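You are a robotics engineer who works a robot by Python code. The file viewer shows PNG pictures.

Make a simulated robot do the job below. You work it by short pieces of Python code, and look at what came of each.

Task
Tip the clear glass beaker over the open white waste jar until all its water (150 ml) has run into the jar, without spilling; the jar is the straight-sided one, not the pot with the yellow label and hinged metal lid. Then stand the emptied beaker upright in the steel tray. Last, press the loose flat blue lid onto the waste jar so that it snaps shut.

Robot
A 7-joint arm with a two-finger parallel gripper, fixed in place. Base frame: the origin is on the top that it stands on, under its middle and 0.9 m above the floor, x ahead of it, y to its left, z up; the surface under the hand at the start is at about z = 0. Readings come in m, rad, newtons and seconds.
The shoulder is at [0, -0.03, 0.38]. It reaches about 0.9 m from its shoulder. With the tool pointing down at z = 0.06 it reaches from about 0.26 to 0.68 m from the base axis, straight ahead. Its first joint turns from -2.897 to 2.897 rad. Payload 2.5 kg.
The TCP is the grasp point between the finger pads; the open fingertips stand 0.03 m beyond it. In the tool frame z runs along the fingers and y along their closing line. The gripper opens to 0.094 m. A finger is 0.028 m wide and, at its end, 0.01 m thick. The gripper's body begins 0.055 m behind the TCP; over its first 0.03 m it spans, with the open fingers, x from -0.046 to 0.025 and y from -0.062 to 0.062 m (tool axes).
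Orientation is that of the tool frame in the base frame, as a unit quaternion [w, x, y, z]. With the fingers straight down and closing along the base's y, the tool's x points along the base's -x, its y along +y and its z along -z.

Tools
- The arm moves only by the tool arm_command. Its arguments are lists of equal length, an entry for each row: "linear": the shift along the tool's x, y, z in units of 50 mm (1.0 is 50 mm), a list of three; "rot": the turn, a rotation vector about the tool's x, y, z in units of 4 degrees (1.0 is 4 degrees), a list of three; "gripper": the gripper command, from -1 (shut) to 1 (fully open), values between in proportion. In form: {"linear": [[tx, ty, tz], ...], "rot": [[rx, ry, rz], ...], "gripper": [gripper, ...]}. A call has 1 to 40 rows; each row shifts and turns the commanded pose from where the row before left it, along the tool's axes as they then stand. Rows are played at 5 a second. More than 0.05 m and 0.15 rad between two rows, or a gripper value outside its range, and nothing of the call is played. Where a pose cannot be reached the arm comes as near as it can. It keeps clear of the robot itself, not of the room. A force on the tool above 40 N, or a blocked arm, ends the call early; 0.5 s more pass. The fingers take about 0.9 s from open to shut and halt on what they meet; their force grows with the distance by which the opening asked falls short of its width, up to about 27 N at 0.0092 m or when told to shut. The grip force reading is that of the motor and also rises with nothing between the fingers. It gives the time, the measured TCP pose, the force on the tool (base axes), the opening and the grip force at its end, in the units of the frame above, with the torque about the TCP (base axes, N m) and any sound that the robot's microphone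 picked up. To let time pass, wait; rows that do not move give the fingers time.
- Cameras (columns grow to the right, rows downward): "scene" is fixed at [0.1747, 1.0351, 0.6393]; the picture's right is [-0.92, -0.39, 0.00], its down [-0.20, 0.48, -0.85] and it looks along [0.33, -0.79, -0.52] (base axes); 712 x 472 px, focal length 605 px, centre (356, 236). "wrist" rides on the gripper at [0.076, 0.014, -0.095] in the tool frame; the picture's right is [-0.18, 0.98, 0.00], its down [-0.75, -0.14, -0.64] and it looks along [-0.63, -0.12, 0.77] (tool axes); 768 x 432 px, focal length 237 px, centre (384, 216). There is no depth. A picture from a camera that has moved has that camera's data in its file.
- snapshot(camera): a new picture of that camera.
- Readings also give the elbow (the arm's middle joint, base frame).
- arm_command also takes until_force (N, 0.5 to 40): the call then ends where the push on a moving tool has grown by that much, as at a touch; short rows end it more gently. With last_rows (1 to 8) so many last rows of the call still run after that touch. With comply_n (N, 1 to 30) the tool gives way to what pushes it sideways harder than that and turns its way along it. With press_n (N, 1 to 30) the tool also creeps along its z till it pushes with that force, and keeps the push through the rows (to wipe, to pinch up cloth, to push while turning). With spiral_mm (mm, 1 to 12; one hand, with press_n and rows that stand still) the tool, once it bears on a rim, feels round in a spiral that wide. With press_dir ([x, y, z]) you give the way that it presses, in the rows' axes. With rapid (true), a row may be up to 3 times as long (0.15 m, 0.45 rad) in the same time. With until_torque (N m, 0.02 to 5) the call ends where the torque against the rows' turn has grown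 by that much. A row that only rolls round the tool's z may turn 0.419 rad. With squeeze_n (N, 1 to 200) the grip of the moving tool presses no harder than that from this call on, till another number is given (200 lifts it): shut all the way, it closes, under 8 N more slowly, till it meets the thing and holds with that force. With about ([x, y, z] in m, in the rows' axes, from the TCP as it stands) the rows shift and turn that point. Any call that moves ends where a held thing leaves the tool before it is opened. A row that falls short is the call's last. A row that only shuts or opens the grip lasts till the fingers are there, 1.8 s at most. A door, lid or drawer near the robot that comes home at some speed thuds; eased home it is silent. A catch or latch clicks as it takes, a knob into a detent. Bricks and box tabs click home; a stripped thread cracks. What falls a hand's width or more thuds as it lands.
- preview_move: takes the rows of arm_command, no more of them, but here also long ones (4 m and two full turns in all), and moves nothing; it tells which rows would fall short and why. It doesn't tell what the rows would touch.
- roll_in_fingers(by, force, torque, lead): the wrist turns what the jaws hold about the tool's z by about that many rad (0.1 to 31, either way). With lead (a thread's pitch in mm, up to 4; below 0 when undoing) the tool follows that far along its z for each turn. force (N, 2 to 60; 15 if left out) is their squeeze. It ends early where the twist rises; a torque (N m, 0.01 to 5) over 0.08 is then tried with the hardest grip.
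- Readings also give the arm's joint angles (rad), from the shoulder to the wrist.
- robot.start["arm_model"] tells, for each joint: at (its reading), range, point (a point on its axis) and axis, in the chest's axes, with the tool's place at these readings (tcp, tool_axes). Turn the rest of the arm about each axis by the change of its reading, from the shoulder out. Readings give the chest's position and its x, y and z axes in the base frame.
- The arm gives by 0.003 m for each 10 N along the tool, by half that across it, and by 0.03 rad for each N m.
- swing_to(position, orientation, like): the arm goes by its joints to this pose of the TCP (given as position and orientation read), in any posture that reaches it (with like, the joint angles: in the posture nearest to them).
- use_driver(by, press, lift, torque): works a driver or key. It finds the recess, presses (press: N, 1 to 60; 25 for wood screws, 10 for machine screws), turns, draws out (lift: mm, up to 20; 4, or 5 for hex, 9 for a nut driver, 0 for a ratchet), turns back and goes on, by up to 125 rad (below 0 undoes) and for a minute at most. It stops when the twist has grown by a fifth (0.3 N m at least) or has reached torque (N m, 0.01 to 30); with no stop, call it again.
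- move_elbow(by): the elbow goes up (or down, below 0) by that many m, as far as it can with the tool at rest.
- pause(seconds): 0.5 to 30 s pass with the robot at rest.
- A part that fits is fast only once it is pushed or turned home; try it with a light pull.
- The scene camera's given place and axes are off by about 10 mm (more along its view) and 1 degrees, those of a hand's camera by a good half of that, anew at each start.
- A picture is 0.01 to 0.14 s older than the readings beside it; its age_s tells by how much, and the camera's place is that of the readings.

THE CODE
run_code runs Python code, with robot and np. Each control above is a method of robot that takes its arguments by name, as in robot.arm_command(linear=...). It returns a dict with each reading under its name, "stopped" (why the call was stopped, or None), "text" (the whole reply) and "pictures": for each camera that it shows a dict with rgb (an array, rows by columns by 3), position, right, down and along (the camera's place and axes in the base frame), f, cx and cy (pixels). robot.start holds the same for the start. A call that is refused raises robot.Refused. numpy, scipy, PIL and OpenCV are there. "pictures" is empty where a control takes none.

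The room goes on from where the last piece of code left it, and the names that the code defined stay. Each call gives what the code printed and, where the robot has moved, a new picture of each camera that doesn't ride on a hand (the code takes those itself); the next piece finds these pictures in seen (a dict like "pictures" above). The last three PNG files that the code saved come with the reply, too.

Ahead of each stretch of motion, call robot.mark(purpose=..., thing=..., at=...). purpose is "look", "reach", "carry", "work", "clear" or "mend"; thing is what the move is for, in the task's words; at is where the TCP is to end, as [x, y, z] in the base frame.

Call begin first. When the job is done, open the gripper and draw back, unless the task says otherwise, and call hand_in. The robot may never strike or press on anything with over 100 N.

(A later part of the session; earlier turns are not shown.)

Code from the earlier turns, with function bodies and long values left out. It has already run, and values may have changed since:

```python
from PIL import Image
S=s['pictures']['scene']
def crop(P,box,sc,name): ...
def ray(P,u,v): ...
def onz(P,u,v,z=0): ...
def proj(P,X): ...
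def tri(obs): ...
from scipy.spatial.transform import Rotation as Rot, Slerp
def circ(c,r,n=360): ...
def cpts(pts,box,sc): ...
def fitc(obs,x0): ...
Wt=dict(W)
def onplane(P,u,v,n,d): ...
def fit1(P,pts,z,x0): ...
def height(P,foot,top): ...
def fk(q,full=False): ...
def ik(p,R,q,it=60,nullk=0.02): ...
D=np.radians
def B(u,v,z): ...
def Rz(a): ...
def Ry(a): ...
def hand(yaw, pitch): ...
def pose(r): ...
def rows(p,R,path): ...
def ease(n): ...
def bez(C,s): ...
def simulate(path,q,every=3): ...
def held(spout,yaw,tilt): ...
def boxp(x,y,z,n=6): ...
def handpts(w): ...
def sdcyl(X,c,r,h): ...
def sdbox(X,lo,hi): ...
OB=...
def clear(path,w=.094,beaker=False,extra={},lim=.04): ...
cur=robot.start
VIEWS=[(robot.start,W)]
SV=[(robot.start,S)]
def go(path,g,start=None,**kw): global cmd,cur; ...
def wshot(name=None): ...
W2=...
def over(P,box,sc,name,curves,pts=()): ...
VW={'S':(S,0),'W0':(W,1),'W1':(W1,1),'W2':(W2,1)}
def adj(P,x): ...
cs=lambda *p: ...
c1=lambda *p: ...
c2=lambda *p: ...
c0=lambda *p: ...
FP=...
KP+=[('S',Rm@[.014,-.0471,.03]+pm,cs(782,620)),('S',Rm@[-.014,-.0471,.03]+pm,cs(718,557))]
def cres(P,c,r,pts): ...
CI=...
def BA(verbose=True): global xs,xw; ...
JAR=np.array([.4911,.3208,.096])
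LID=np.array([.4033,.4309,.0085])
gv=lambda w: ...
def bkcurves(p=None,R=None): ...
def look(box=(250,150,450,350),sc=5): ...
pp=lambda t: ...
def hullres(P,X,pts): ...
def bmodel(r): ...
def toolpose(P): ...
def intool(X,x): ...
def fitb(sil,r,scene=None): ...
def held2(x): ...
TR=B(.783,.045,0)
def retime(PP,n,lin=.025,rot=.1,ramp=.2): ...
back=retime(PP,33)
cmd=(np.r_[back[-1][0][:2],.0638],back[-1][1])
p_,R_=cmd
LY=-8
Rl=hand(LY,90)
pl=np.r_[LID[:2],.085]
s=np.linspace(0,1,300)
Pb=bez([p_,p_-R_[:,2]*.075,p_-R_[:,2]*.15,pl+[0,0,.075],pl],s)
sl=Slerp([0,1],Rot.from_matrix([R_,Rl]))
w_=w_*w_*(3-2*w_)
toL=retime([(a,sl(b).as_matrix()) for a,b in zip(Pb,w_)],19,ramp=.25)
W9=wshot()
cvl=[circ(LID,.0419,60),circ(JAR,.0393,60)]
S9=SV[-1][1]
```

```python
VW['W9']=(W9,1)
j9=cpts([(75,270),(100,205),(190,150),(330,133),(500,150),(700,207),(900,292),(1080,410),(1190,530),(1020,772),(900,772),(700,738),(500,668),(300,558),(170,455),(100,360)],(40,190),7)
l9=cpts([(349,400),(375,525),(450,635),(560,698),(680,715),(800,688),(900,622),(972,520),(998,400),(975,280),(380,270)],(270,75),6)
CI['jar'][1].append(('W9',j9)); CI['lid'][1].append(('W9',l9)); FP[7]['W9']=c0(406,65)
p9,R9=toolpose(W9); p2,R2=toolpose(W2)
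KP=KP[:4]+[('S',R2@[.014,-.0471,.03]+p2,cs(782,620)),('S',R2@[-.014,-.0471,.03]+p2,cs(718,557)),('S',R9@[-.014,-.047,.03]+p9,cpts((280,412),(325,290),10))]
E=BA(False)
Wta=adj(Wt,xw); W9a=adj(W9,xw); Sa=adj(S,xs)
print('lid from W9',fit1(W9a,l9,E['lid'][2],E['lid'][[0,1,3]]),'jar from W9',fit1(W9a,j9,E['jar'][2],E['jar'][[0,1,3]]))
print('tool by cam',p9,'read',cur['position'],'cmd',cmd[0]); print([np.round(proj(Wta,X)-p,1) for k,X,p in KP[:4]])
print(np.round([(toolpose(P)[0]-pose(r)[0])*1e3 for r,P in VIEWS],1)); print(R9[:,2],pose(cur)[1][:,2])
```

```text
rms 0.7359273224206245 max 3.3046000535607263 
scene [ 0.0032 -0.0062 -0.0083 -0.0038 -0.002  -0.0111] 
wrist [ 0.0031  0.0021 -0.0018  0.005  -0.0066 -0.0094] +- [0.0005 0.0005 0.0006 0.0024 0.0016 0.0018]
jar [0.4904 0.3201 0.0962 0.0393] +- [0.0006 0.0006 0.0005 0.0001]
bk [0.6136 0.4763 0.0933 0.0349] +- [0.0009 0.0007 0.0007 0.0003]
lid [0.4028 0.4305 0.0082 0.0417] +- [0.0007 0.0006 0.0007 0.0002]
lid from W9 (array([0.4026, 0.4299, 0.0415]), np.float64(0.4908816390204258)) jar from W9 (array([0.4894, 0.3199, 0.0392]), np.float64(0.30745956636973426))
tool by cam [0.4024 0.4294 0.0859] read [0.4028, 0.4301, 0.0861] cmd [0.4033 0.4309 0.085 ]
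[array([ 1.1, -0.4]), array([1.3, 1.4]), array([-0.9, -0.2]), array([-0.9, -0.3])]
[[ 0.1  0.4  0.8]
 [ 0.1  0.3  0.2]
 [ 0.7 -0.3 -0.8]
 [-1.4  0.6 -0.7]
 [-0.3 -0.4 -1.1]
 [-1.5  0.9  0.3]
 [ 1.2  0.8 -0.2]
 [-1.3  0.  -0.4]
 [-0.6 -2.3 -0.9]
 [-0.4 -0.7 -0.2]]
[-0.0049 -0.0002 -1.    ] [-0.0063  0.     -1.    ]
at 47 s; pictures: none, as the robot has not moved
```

```python
LID=np.array([.4027,.4302,.0083]); JAR=np.array([.4902,.3201,.0962])
cmd=(np.array([.4026,.4299,.0858]),Rot.from_rotvec([0,D(.2),0]).as_matrix()@cmd[1])
pL=np.r_[LID[:2],.0316]; p_=cmd[0]
robot.mark(purpose='reach',thing='flat blue lid',at=pL.tolist())
go([(p_+(pL-p_)*t,Rl) for t in ease(8)],1)
W10=wshot()
if not cur['stopped'] and np.linalg.norm(cur['ft_force'])<3:
    go([cmd]*3,[-1]*3,squeeze_n=25)
W11=wshot(); cvl=[circ(LID,.0417,60),circ(JAR,.0393,60)]
over(adj(W11,xw),(234,50,534,280),5,'a.png',cvl); crop(SV[-1][1],(325,290,415,415),9,'b.png'); print(toolpose(W10)[0],toolpose(W11)[0])
```

```text
clock: 49.0; position: [0.4023, 0.4299, 0.0309]; orientation: [0.001, -0.31, 0.951, 0.0]; ft_force: [0.6, -0.6, -0.3]; ft_torque: [-0.01, 0.01, -0.01]; width: 0.0939; finger_force: 0.1; joint angles: [-0.801, 1.29, 0.106, 1.1, -0.15, 0.757, 0.307]; elbow: [0.2503, 0.2344, 0.4461]; joints allow a turn about the tool's z of: [3.142, -3.665];  | stopped None
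   err mm [-0.4 -0.3 -0.7] deg [ 0.04 -0.11  0.11]
clock: 50.1; position: [0.4024, 0.4299, 0.0308]; orientation: [0.001, -0.31, 0.951, 0.0]; ft_force: [1.1, 0.3, -0.3]; mean force: [-0.2, -0.11, -0.12]; ft_torque: [0.0, 0.02, 0.04]; width: 0.0843; finger_force: 27.0; joint angles: [-0.801, 1.29, 0.106, 1.1, -0.15, 0.756, 0.307]; elbow: [0.2503, 0.2344, 0.4461]; joints allow a turn about the tool's z of: [3.142, -3.665];  | stopped None
   err mm [-0.3 -0.3 -0.8] deg [ 0.04 -0.11  0.11]
[0.4014 0.4305 0.0319] [0.4014 0.4306 0.0317]
at 50 s; pictures: scene, a.png, b.png
```

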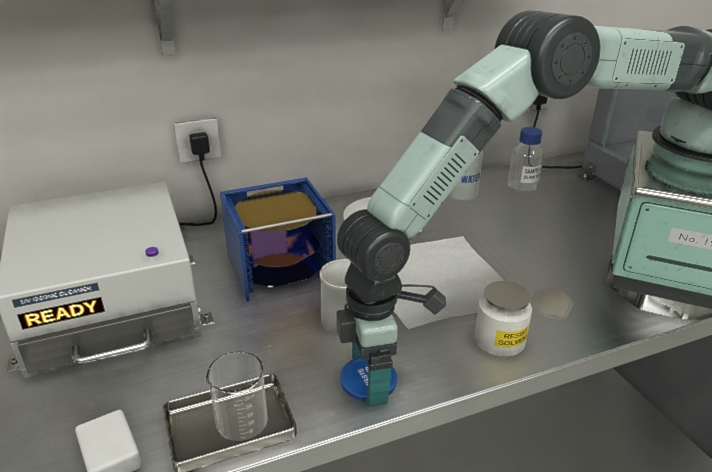

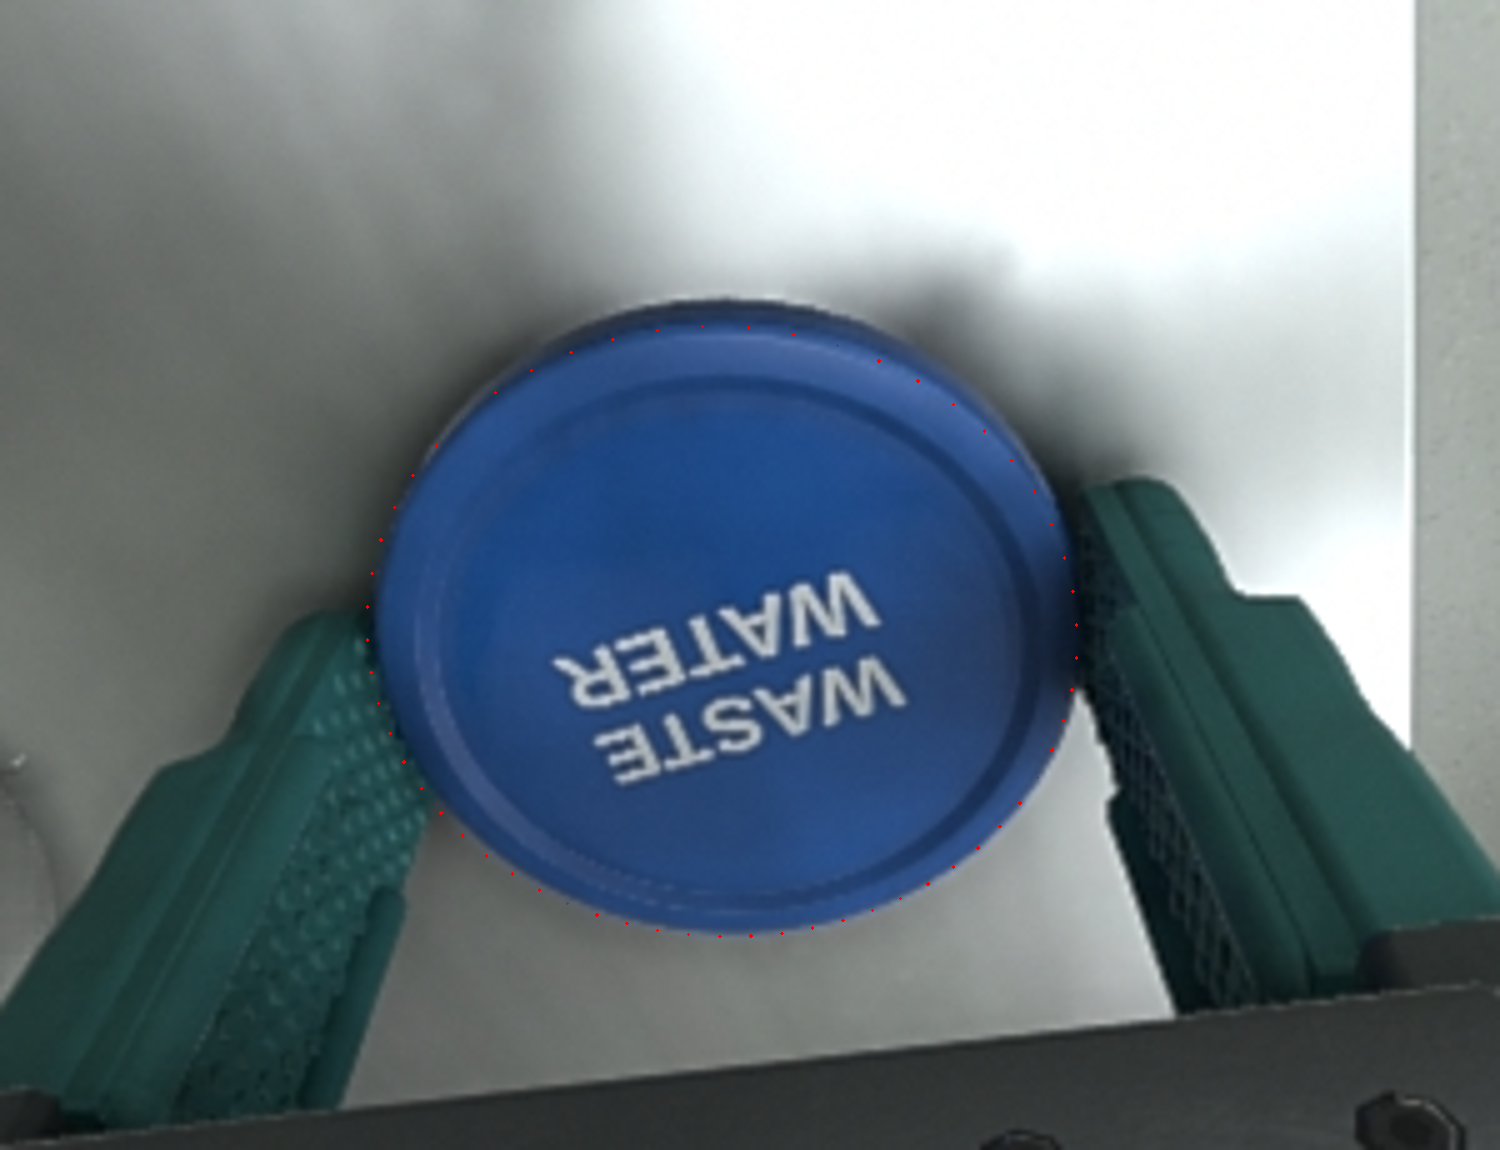

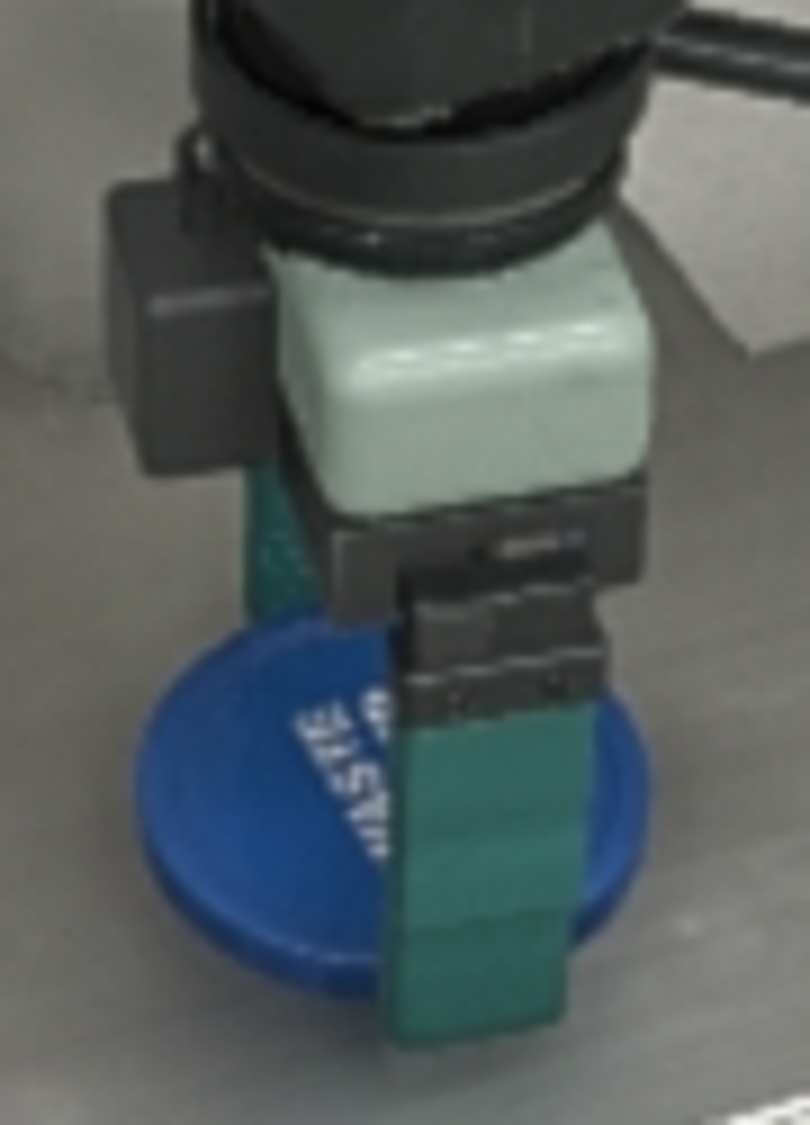

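```python
pJ=np.r_[JAR[:2],.0316+JAR[2]+.028]
s=np.linspace(0,1,300)
toJ=retime([(a,Rl) for a in bez([pL,pL+[0,0,.11],pL+[0,0,.16],pJ+[0,0,.04],pJ],s)],16,ramp=.3)
clear(toJ,.085,lim=.03); print(min(OB['jar'](circ(p-[0,0,.0316],.042)).min() for p,R in toJ))
robot.mark(purpose='carry',thing='flat blue lid',at=pJ.tolist())
go(toJ,-1)
W12=wshot(); S12=SV[-1][1]; p12,R12=toolpose(W12); print(p12)
cvl=[circ(p12+R12@[0,0,.0233],.0417,60),circ(JAR,.0393,60),circ(JAR*[1,1,0],.038,60)]
over(adj(W12,xw),(234,50,534,280),5,'a.png',cvl); over(adj(S12,xs),(300,210,390,345),9,'b.png',cvl)
```

```text
fing jar 0.030 at 15
   fing lid 0.001 at 0
   fing table 0.004 at 0
0.02827083302628345
clock: 53.6; position: [0.4886, 0.3214, 0.1568]; orientation: [0.001, -0.31, 0.951, 0.0]; ft_force: [-1.0, 0.1, 0.0]; ft_torque: [0.01, 0.02, -0.01]; width: 0.0843; finger_force: 27.1; joint angles: [-0.552, 1.016, 0.129, 1.264, -0.143, 0.867, 0.082]; elbow: [0.2757, 0.1491, 0.5422]; joints allow a turn about the tool's z of: [3.491, -3.491];  | stopped None
   err mm [-1.6  1.3  1. ] deg [ 0.04 -0.11  0.11]
[0.4893 0.3206 0.1572]
at 54 s; pictures: scene, a.png, b.png
```

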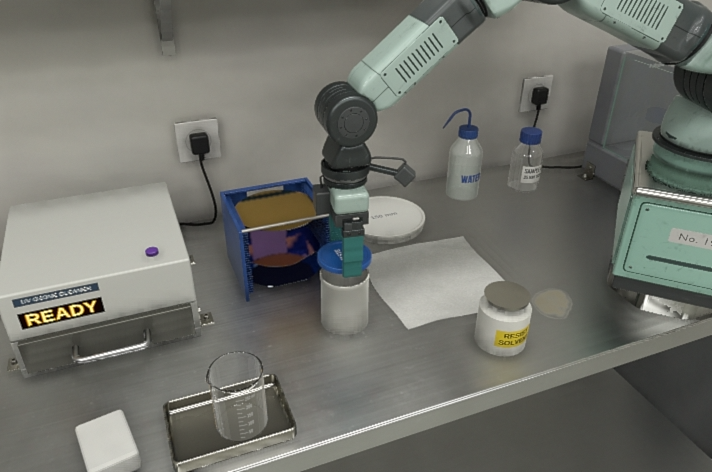

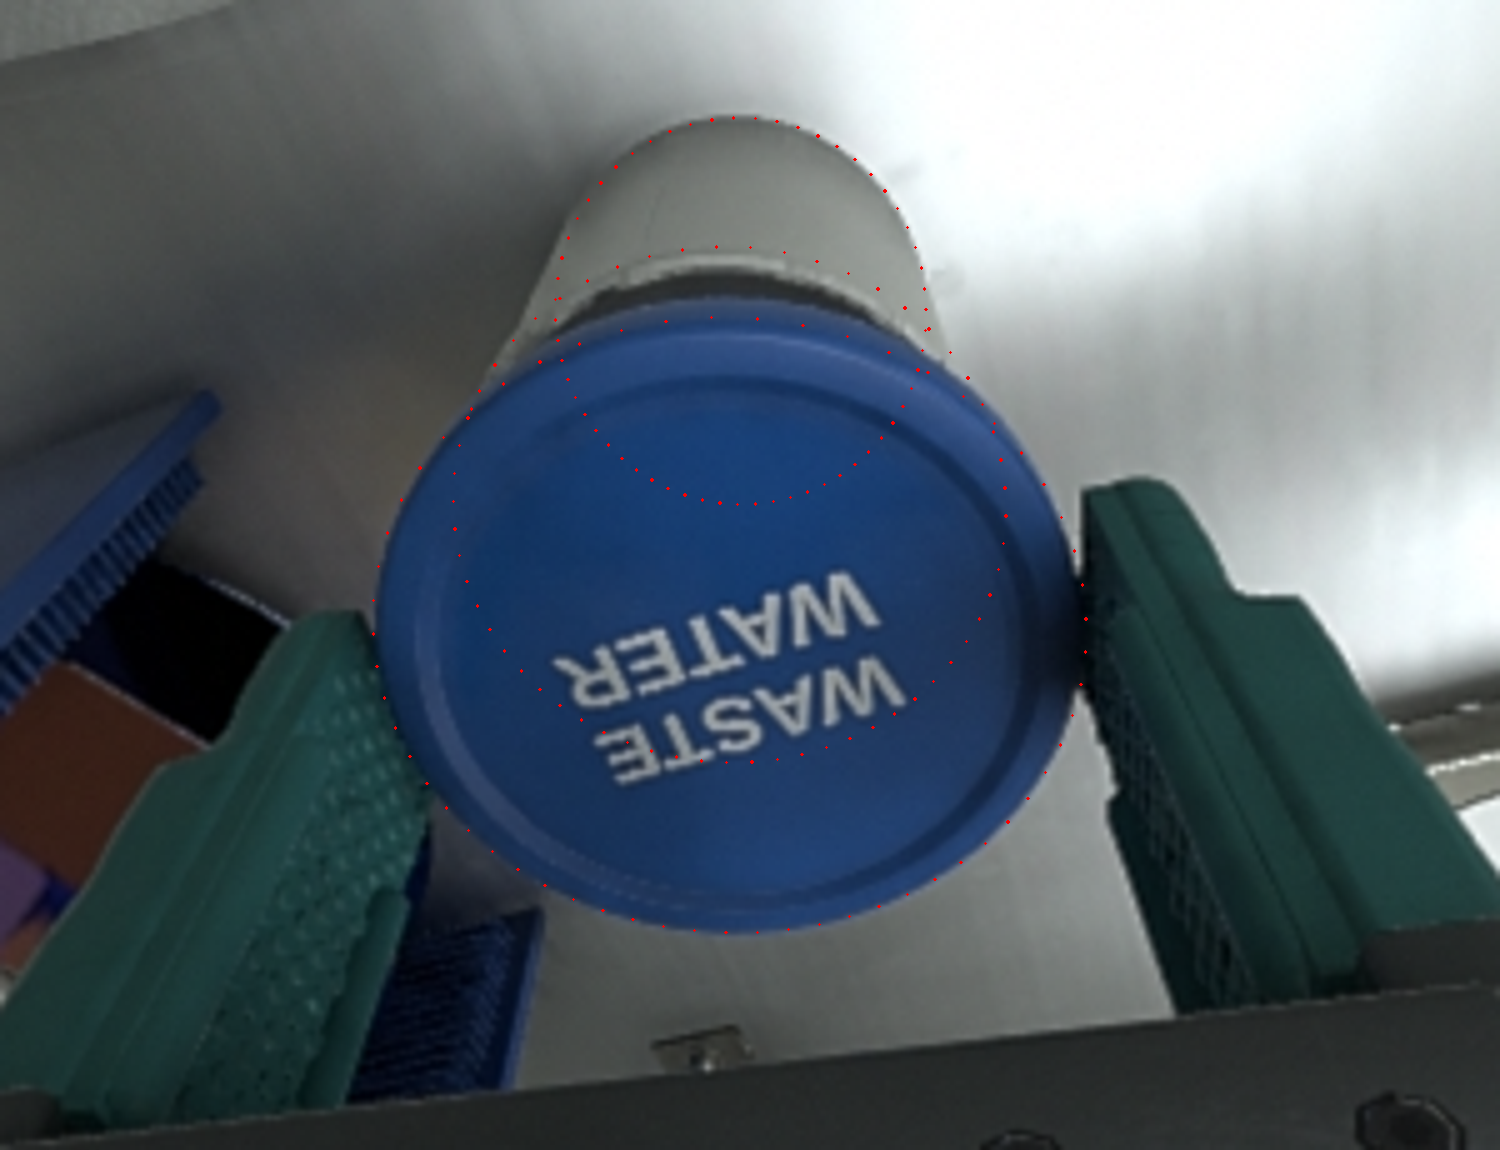

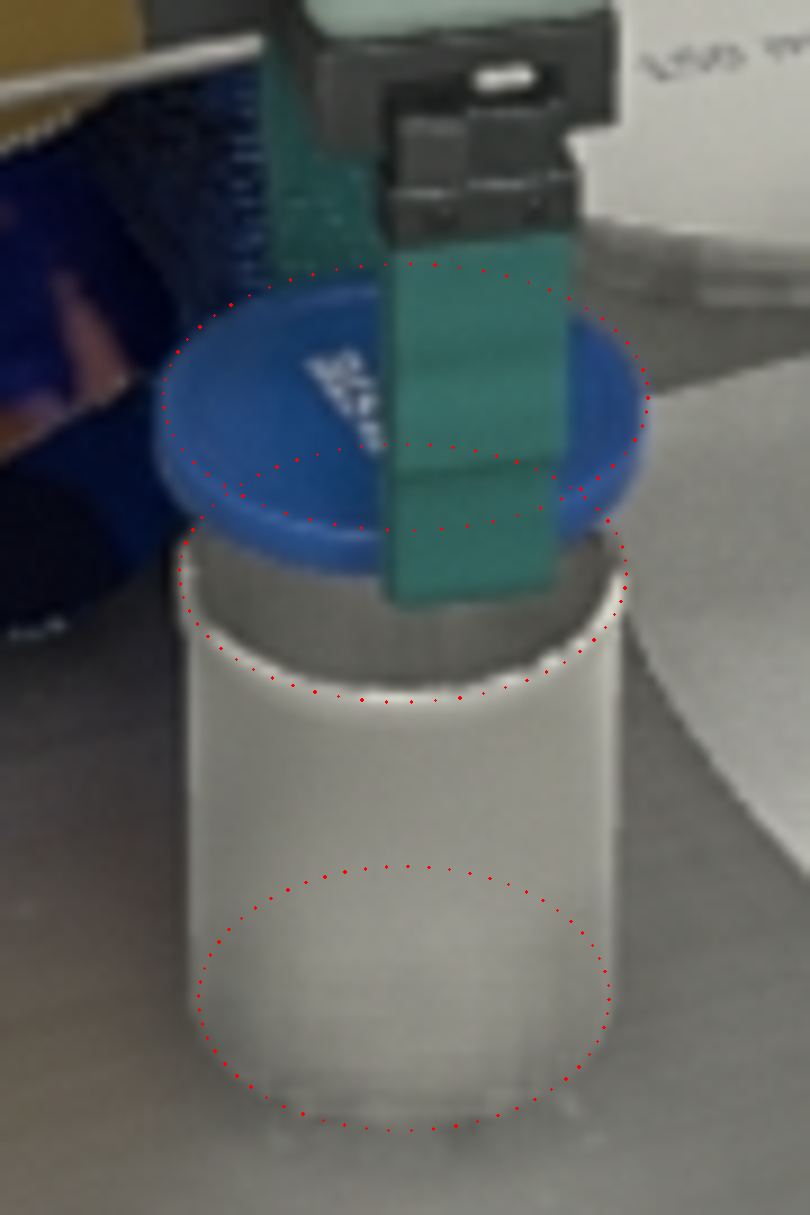

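```python
xy=pJ[:2]+[.0006,-.0006]; p_=cmd[0]; pa=np.r_[xy,.134]
robot.mark(purpose='carry',thing='flat blue lid',at=[xy[0],xy[1],.125])
go([(p_+(pa-p_)*t,Rl) for t in (.25,.5,.75,1)]+[(np.r_[xy,z],Rl) for z in np.r_[.131,np.arange(.129,.1185,-.0015)]],-1,until_force=5)
def lidlook():
    Wn=wshot(); Sn=SV[-1][1]; pn,Rn=toolpose(Wn); print('tool by cam',pn)
    cvl=[circ(pn+Rn@[0,0,.0233],.0417,60),circ(JAR*[1,1,0],.038,60)]
    over(adj(Wn,xw),(234,50,534,280),5,'a.png',cvl); over(adj(Sn,xs),(300,210,390,345),9,'b.png',[circ(JAR,.042,40)]); return Wn,Sn
W13,S13=lidlook(); print(cur['text'][-300:])
```

```text
clock: 56.5; position: [0.4894, 0.3208, 0.1247]; orientation: [0.001, -0.31, 0.951, 0.0]; ft_force: [0.2, 0.4, -0.5]; ft_torque: [-0.03, 0.01, 0.0]; width: 0.0843; finger_force: 27.1; joint angles: [-0.553, 1.075, 0.122, 1.248, -0.148, 0.824, 0.082]; elbow: [0.2868, 0.1522, 0.5227]; joints allow a turn about the tool's z of: [3.491, -3.491];  | stopped stopped in row 12: the force on the tool changed by as much as was asked; the commanded pose now lies on the row's line, as far along as the tool got
   err mm [-1.4  1.3  6.2] deg [ 0.04 -0.11  0.11]
tool by cam [0.4896 0.3192 0.1231]
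turn about the tool's z of: [3.491, -3.491]
chest position: [-0.0003, -0.0008, 0.3811]
chest axes: [[1.0, 0.0, 0.0], [0.0, 1.0, 0.0], [0.0, 0.0, 1.0]]
stopped in row 12: the force on the tool changed by as much as was asked; the commanded pose now lies on the row's line, as far along as the tool got
at 57 s; pictures: scene, a.png, b.png
```

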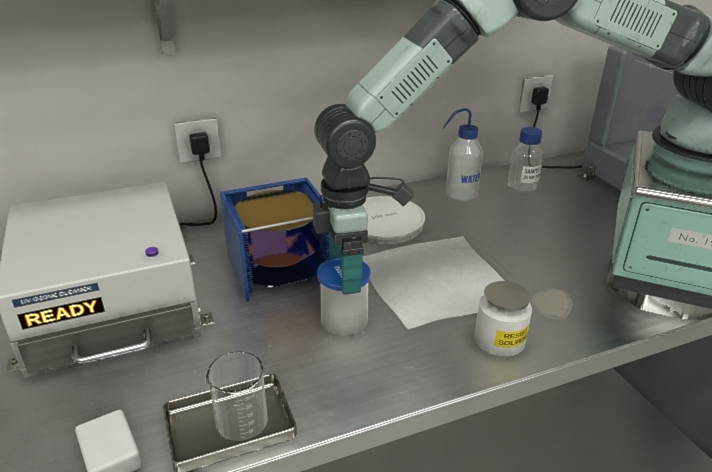

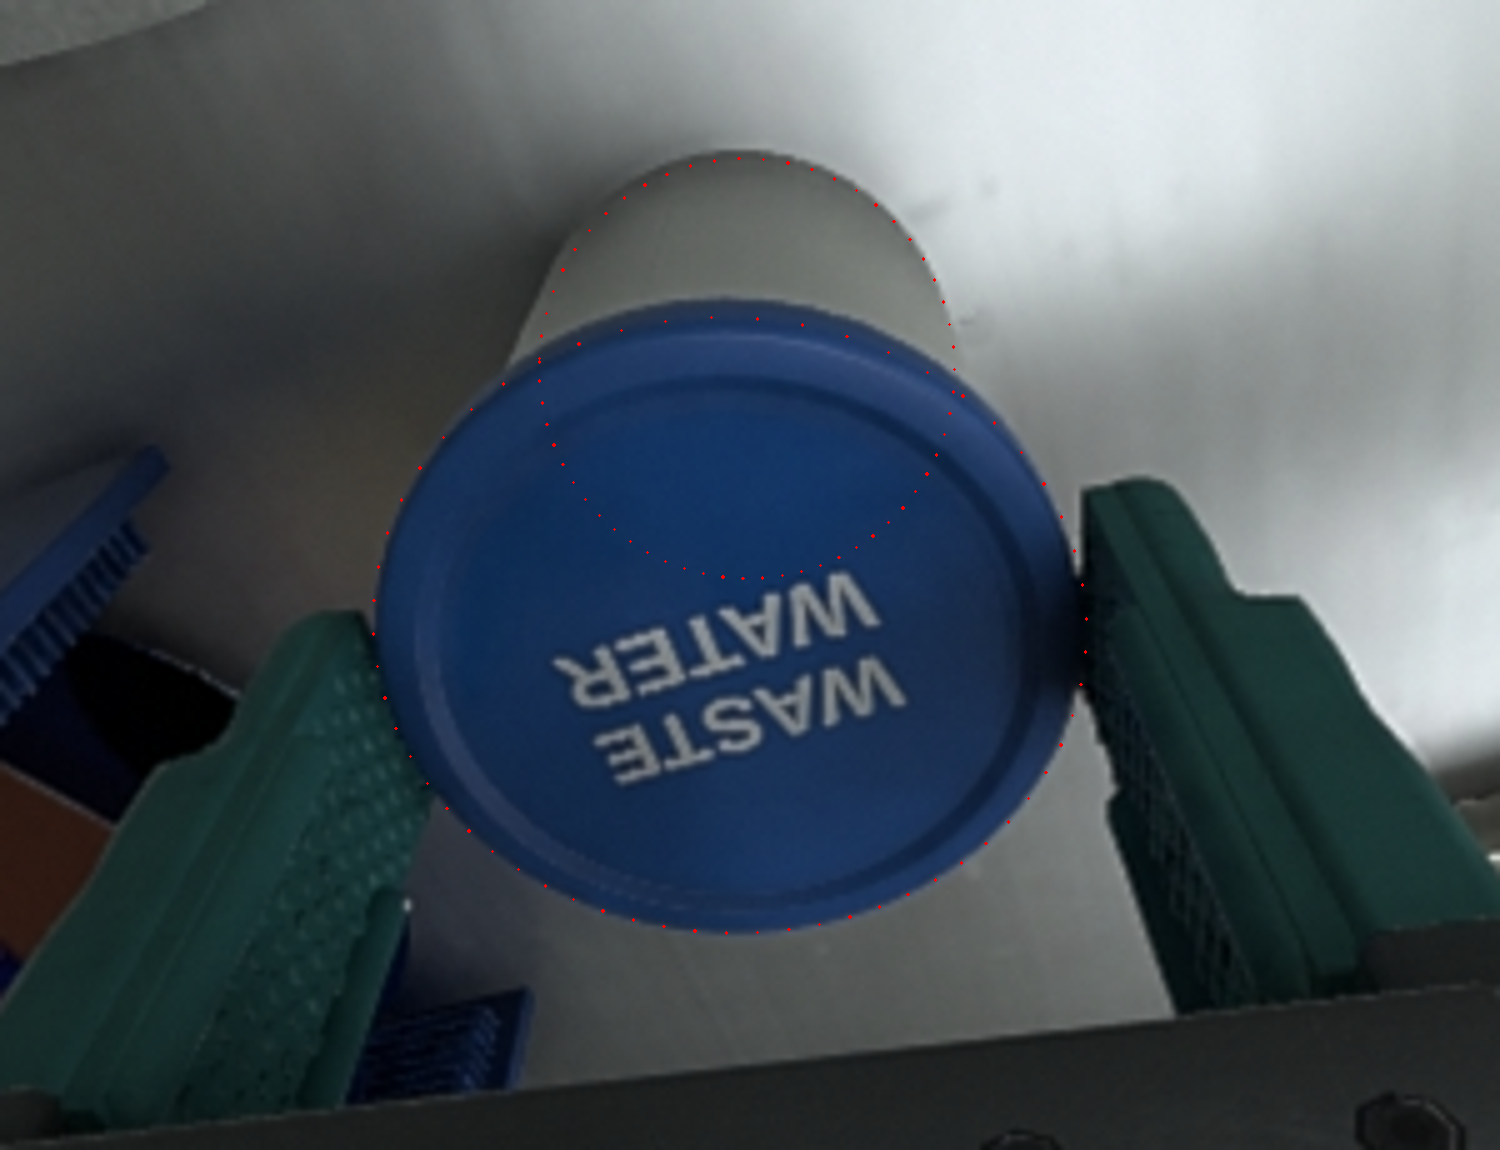

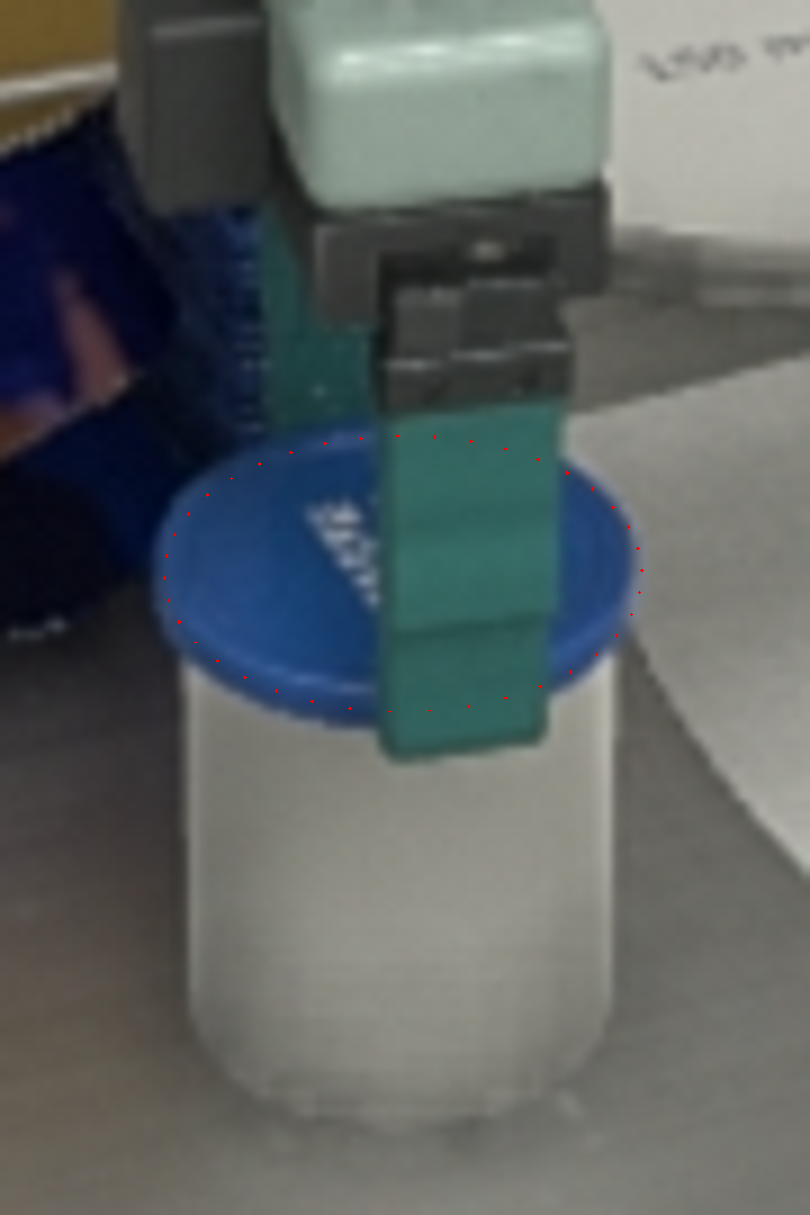

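```python
cmd=(np.r_[xy,.1235],Rl)
robot.mark(purpose='work',thing='flat blue lid',at=[xy[0],xy[1],.12])
go([(np.r_[xy,.1235-d],Rl) for d in np.arange(.001,.0121,.001)],-1,until_force=28)
print(cur['text'])
W14,S14=lidlook()
```

```text
clock: 59.2; position: [0.4907, 0.3203, 0.1214]; orientation: [0.0, -0.31, 0.951, 0.0]; ft_force: [-6.4, -4.7, 26.0]; ft_torque: [-0.11, 0.17, 0.01]; width: 0.0843; finger_force: 26.9; joint angles: [-0.553, 1.08, 0.122, 1.243, -0.148, 0.827, 0.08]; elbow: [0.2871, 0.1533, 0.5201]; joints allow a turn about the tool's z of: [3.491, -3.491];  | stopped None
   err mm [-0.1  0.8  9.9] deg [-0.    0.    0.11]
clock: 59.2
position: [0.4907, 0.3203, 0.1214]
orientation: [0.0, -0.31, 0.951, 0.0]
ft_force: [-6.4, -4.7, 26.0]
ft_torque: [-0.11, 0.17, 0.01]
width: 0.0843
finger_force: 26.9
joint angles: [-0.553, 1.08, 0.122, 1.243, -0.148, 0.827, 0.08]
elbow: [0.2871, 0.1533, 0.5201]
joints allow a turn about the tool's z of: [3.491, -3.491]
chest position: [-0.0004, -0.0009, 0.3811]
chest axes: [[1.0, 0.0, 0.0004], [0.0, 1.0, 0.0003], [-0.0004, -0.0003, 1.0]]
heard: snap
tool by cam [0.4902 0.321  0.123 ]
at 59 s; pictures: scene, a.png, b.png
```

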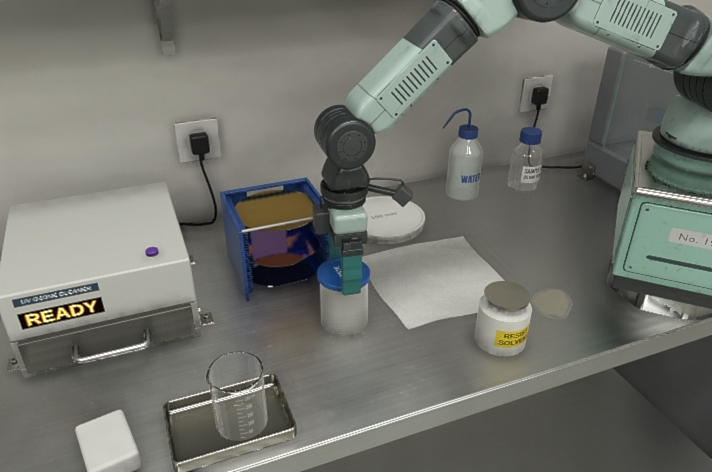

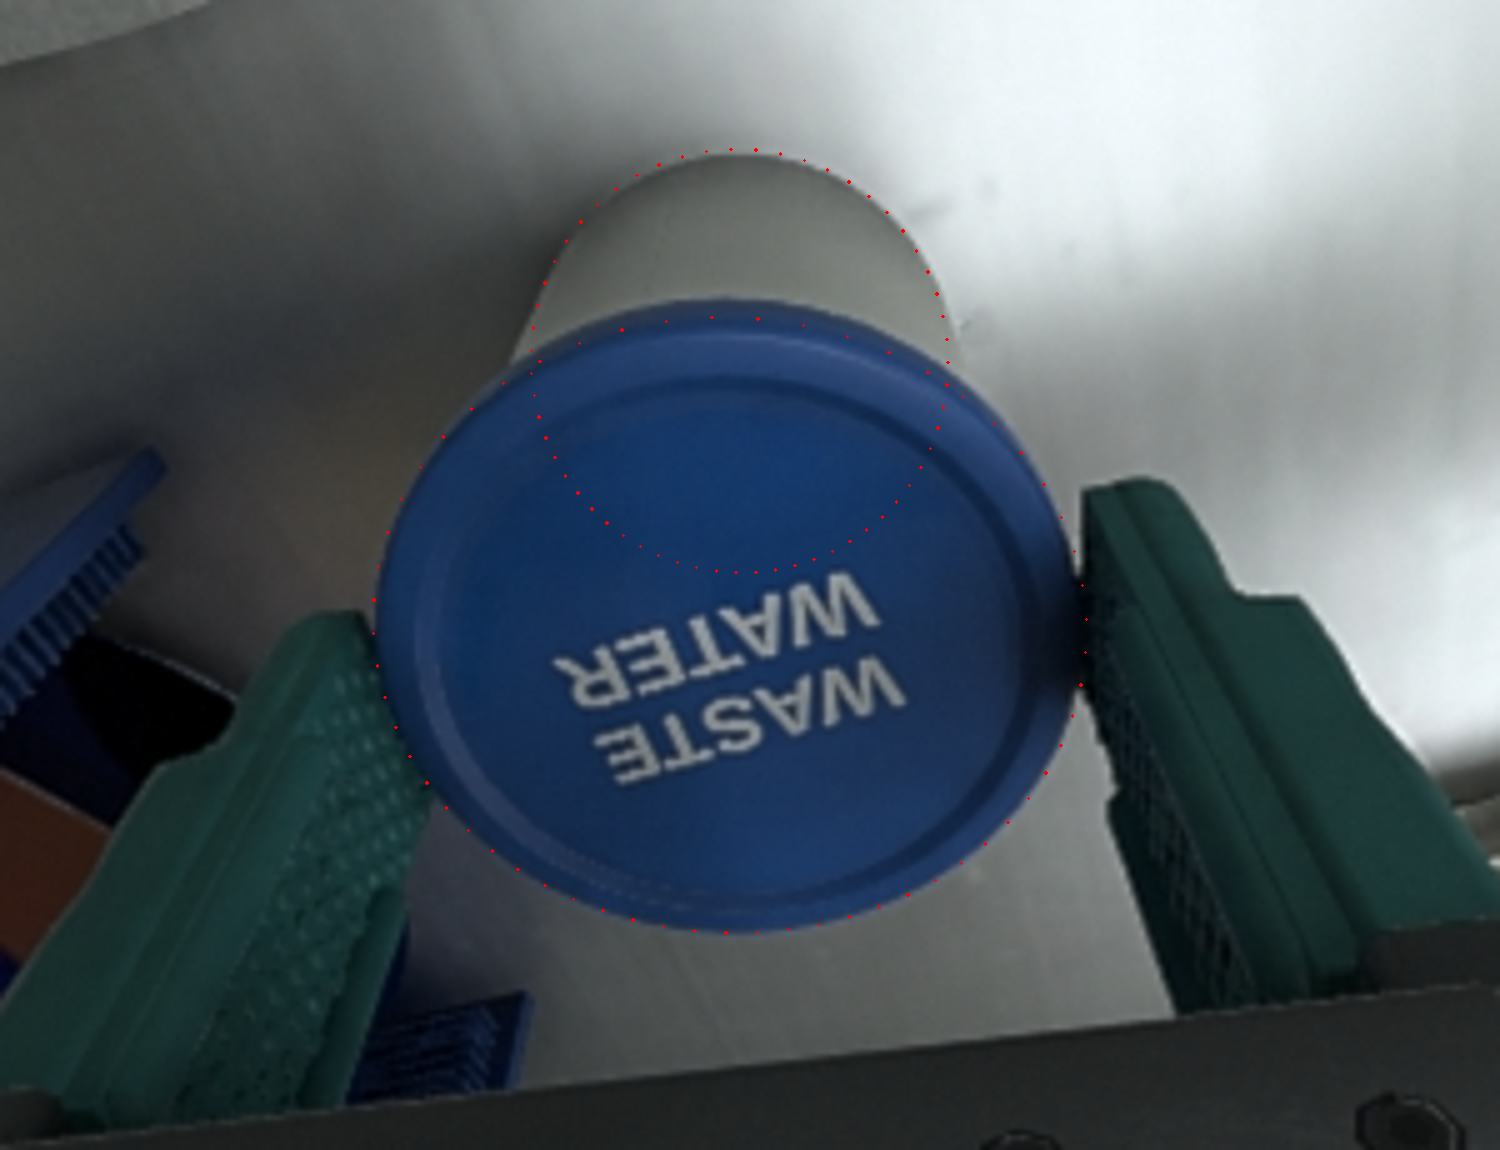

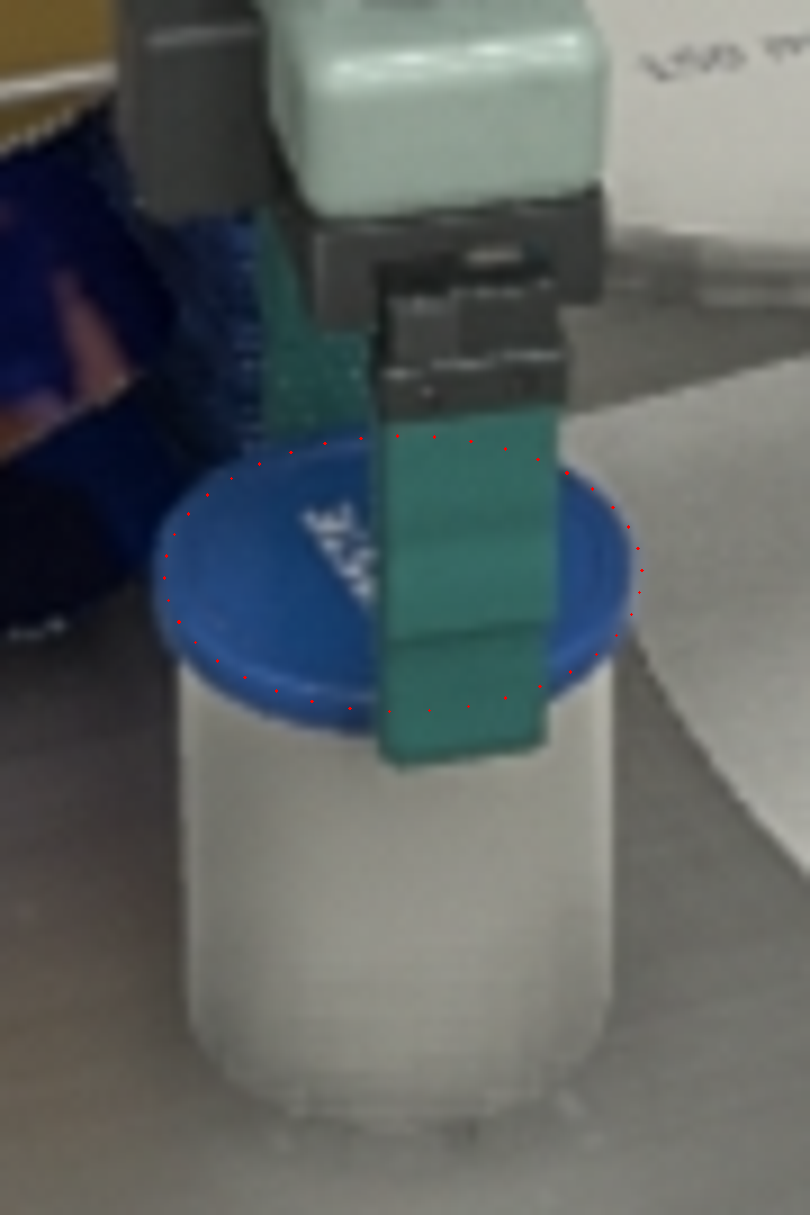

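```python
robot.mark(purpose='work',thing='flat blue lid',at=[xy[0],xy[1],.126])
go([(np.r_[xy,z],Rl) for z in (.115,.119,.122,.1245,.126,.126,.126,.126,.126)],-1)
print(cur.get('heard'))
W15,S15=lidlook()
```

```text
clock: 61.1; position: [0.4893, 0.3208, 0.1254]; orientation: [0.001, -0.31, 0.951, 0.0]; ft_force: [0.1, -0.2, -1.6]; mean force: [0.01, -0.04, -2.26]; ft_torque: [-0.02, 0.0, 0.0]; width: 0.0843; finger_force: 26.7; joint angles: [-0.553, 1.072, 0.122, 1.251, -0.147, 0.824, 0.082]; elbow: [0.2869, 0.1528, 0.5245]; joints allow a turn about the tool's z of: [3.491, -3.491];  | stopped None
   err mm [-1.5  1.3 -0.6] deg [ 0.04 -0.11  0.11]
None
tool by cam [0.4904 0.3187 0.1263]
at 61 s; pictures: scene, a.png, b.png
```

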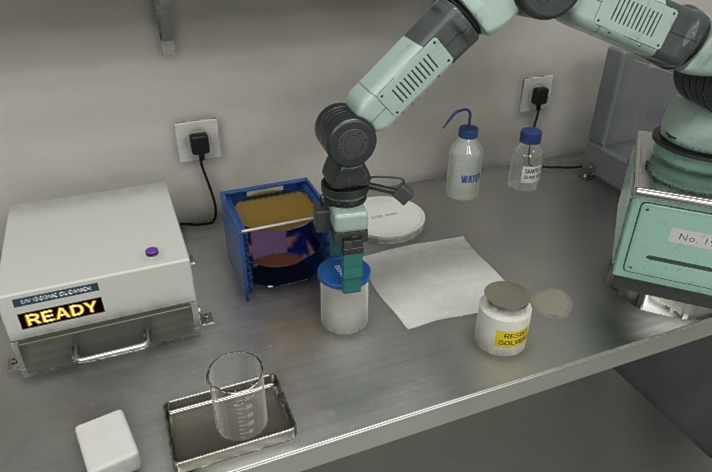

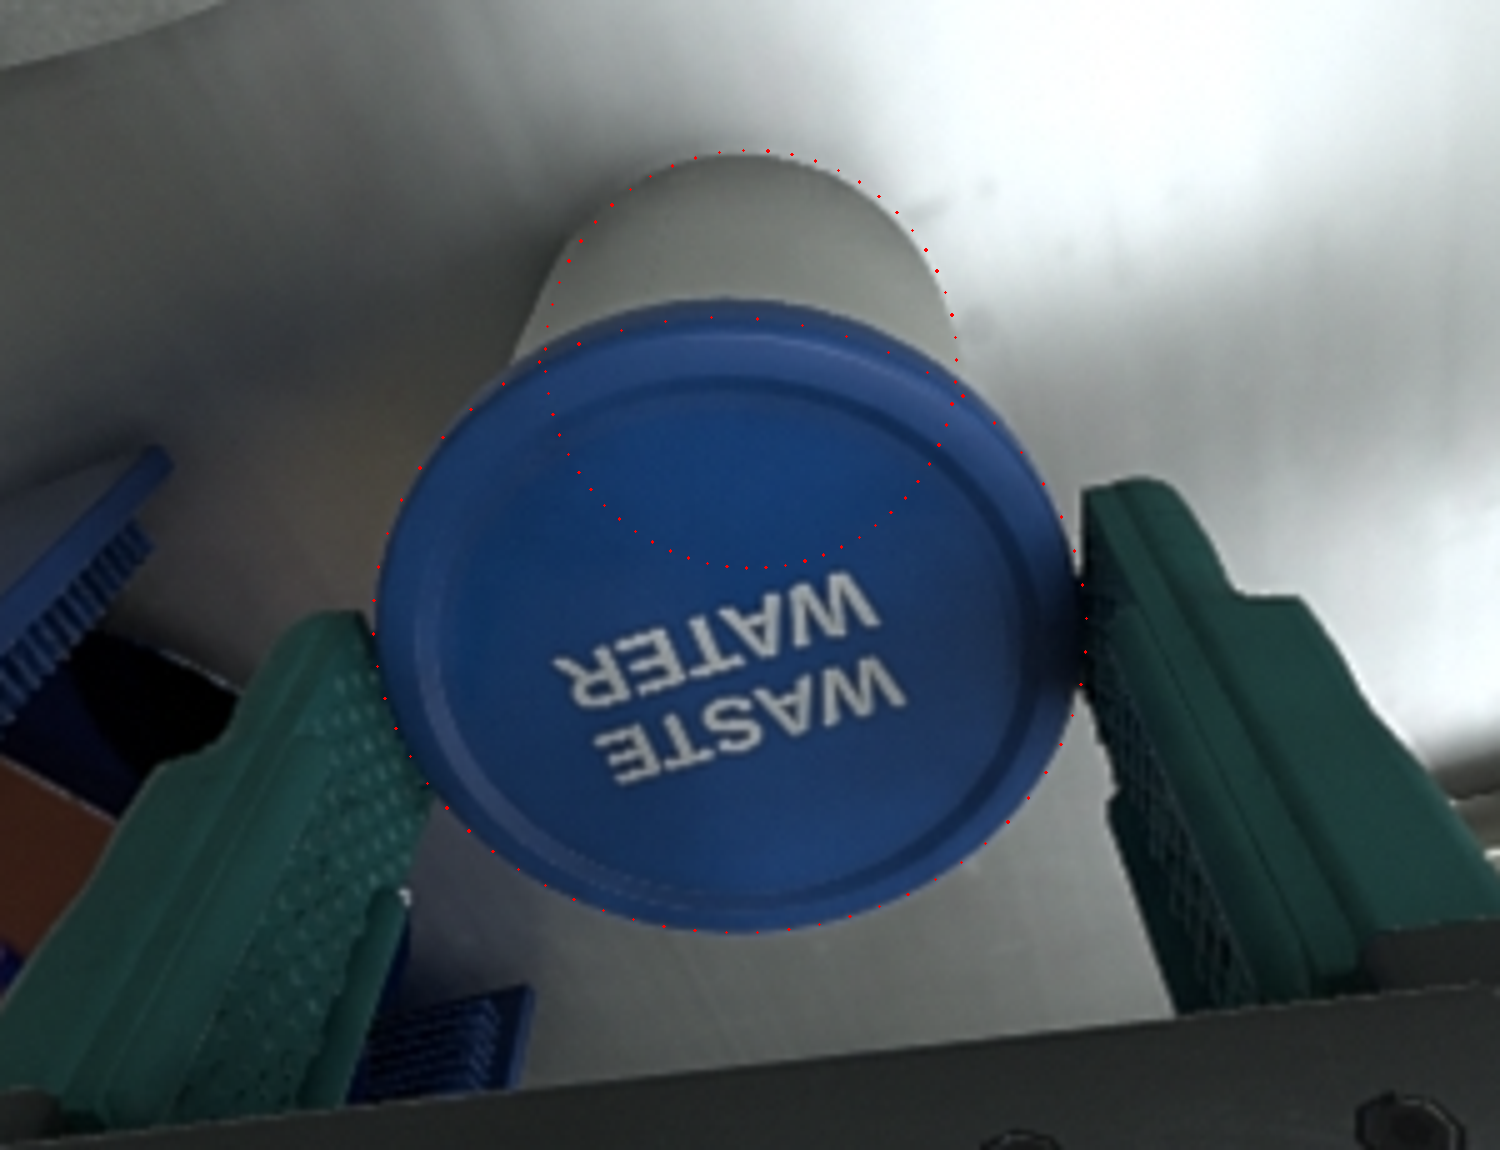

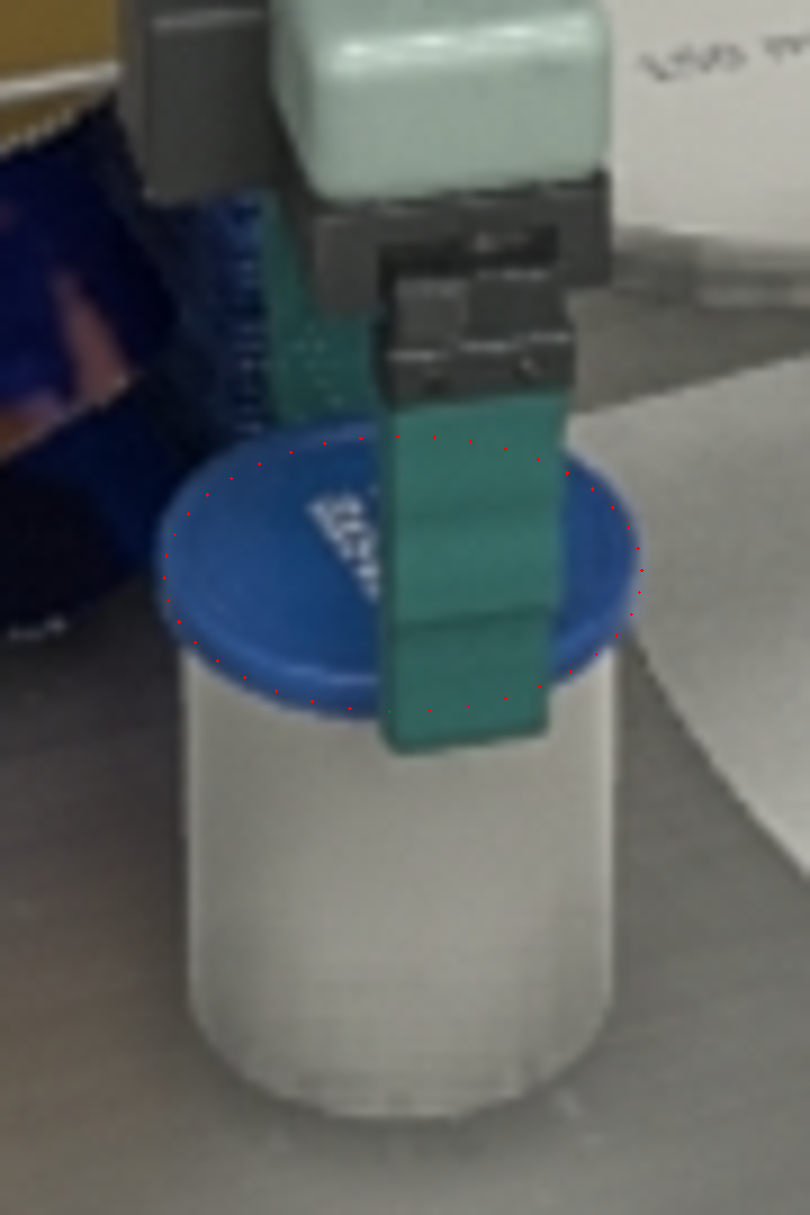

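```python
robot.mark(purpose='work',thing='flat blue lid',at=[xy[0],xy[1],.1215])
go([(np.r_[xy,z],Rl) for z in (.124,.1225,.1213)],-1)
p_=cmd[0]; pe=p_+B(-.07,.01,.14)
if cur['ft_force'][2]>-1:
    robot.mark(purpose='clear',thing='white waste jar',at=pe.tolist())
    go([cmd,cmd]+[(a,Rl) for a in bez([p_,p_+[0,0,.05],p_+[0,0,.1],pe],ease(9))],1)
W16=wshot('a.png'); S16=SV[-1][1]; crop(S16,(140,220,470,472),4.5,'b.png')
Image.fromarray(np.clip(np.abs(S16['rgb'].astype(int)-S['rgb'])*4,0,255).astype('uint8')).resize((1424,944)).save('c.png')
```

```text
clock: 61.9; position: [0.4904, 0.3204, 0.1224]; orientation: [0.001, -0.31, 0.951, 0.0]; ft_force: [-0.4, -0.5, 2.5]; ft_torque: [0.0, 0.06, -0.01]; width: 0.0843; finger_force: 26.6; joint angles: [-0.553, 1.077, 0.122, 1.25, -0.148, 0.82, 0.082]; elbow: [0.2857, 0.1524, 0.52]; joints allow a turn about the tool's z of: [3.491, -3.491];  | stopped None
   err mm [-0.4  0.9  1.1] deg [ 0.04 -0.11  0.11]
clock: 64.8; position: [0.4312, 0.2781, 0.2621]; orientation: [0.002, -0.31, 0.951, 0.001]; ft_force: [-0.3, -0.4, 0.0]; ft_torque: [-0.02, 0.02, 0.0]; width: 0.0942; finger_force: 0.0; joint angles: [-0.518, 0.674, 0.148, 1.592, -0.12, 0.881, 0.08]; elbow: [0.2182, 0.1035, 0.6425]; joints allow a turn about the tool's z of: [3.665, -3.665];  | stopped None
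   err mm [-2.3  0.   0.8] deg [ 0.18 -0.18  0.11]
at 65 s; pictures: scene, a.png, b.png, c.png
```

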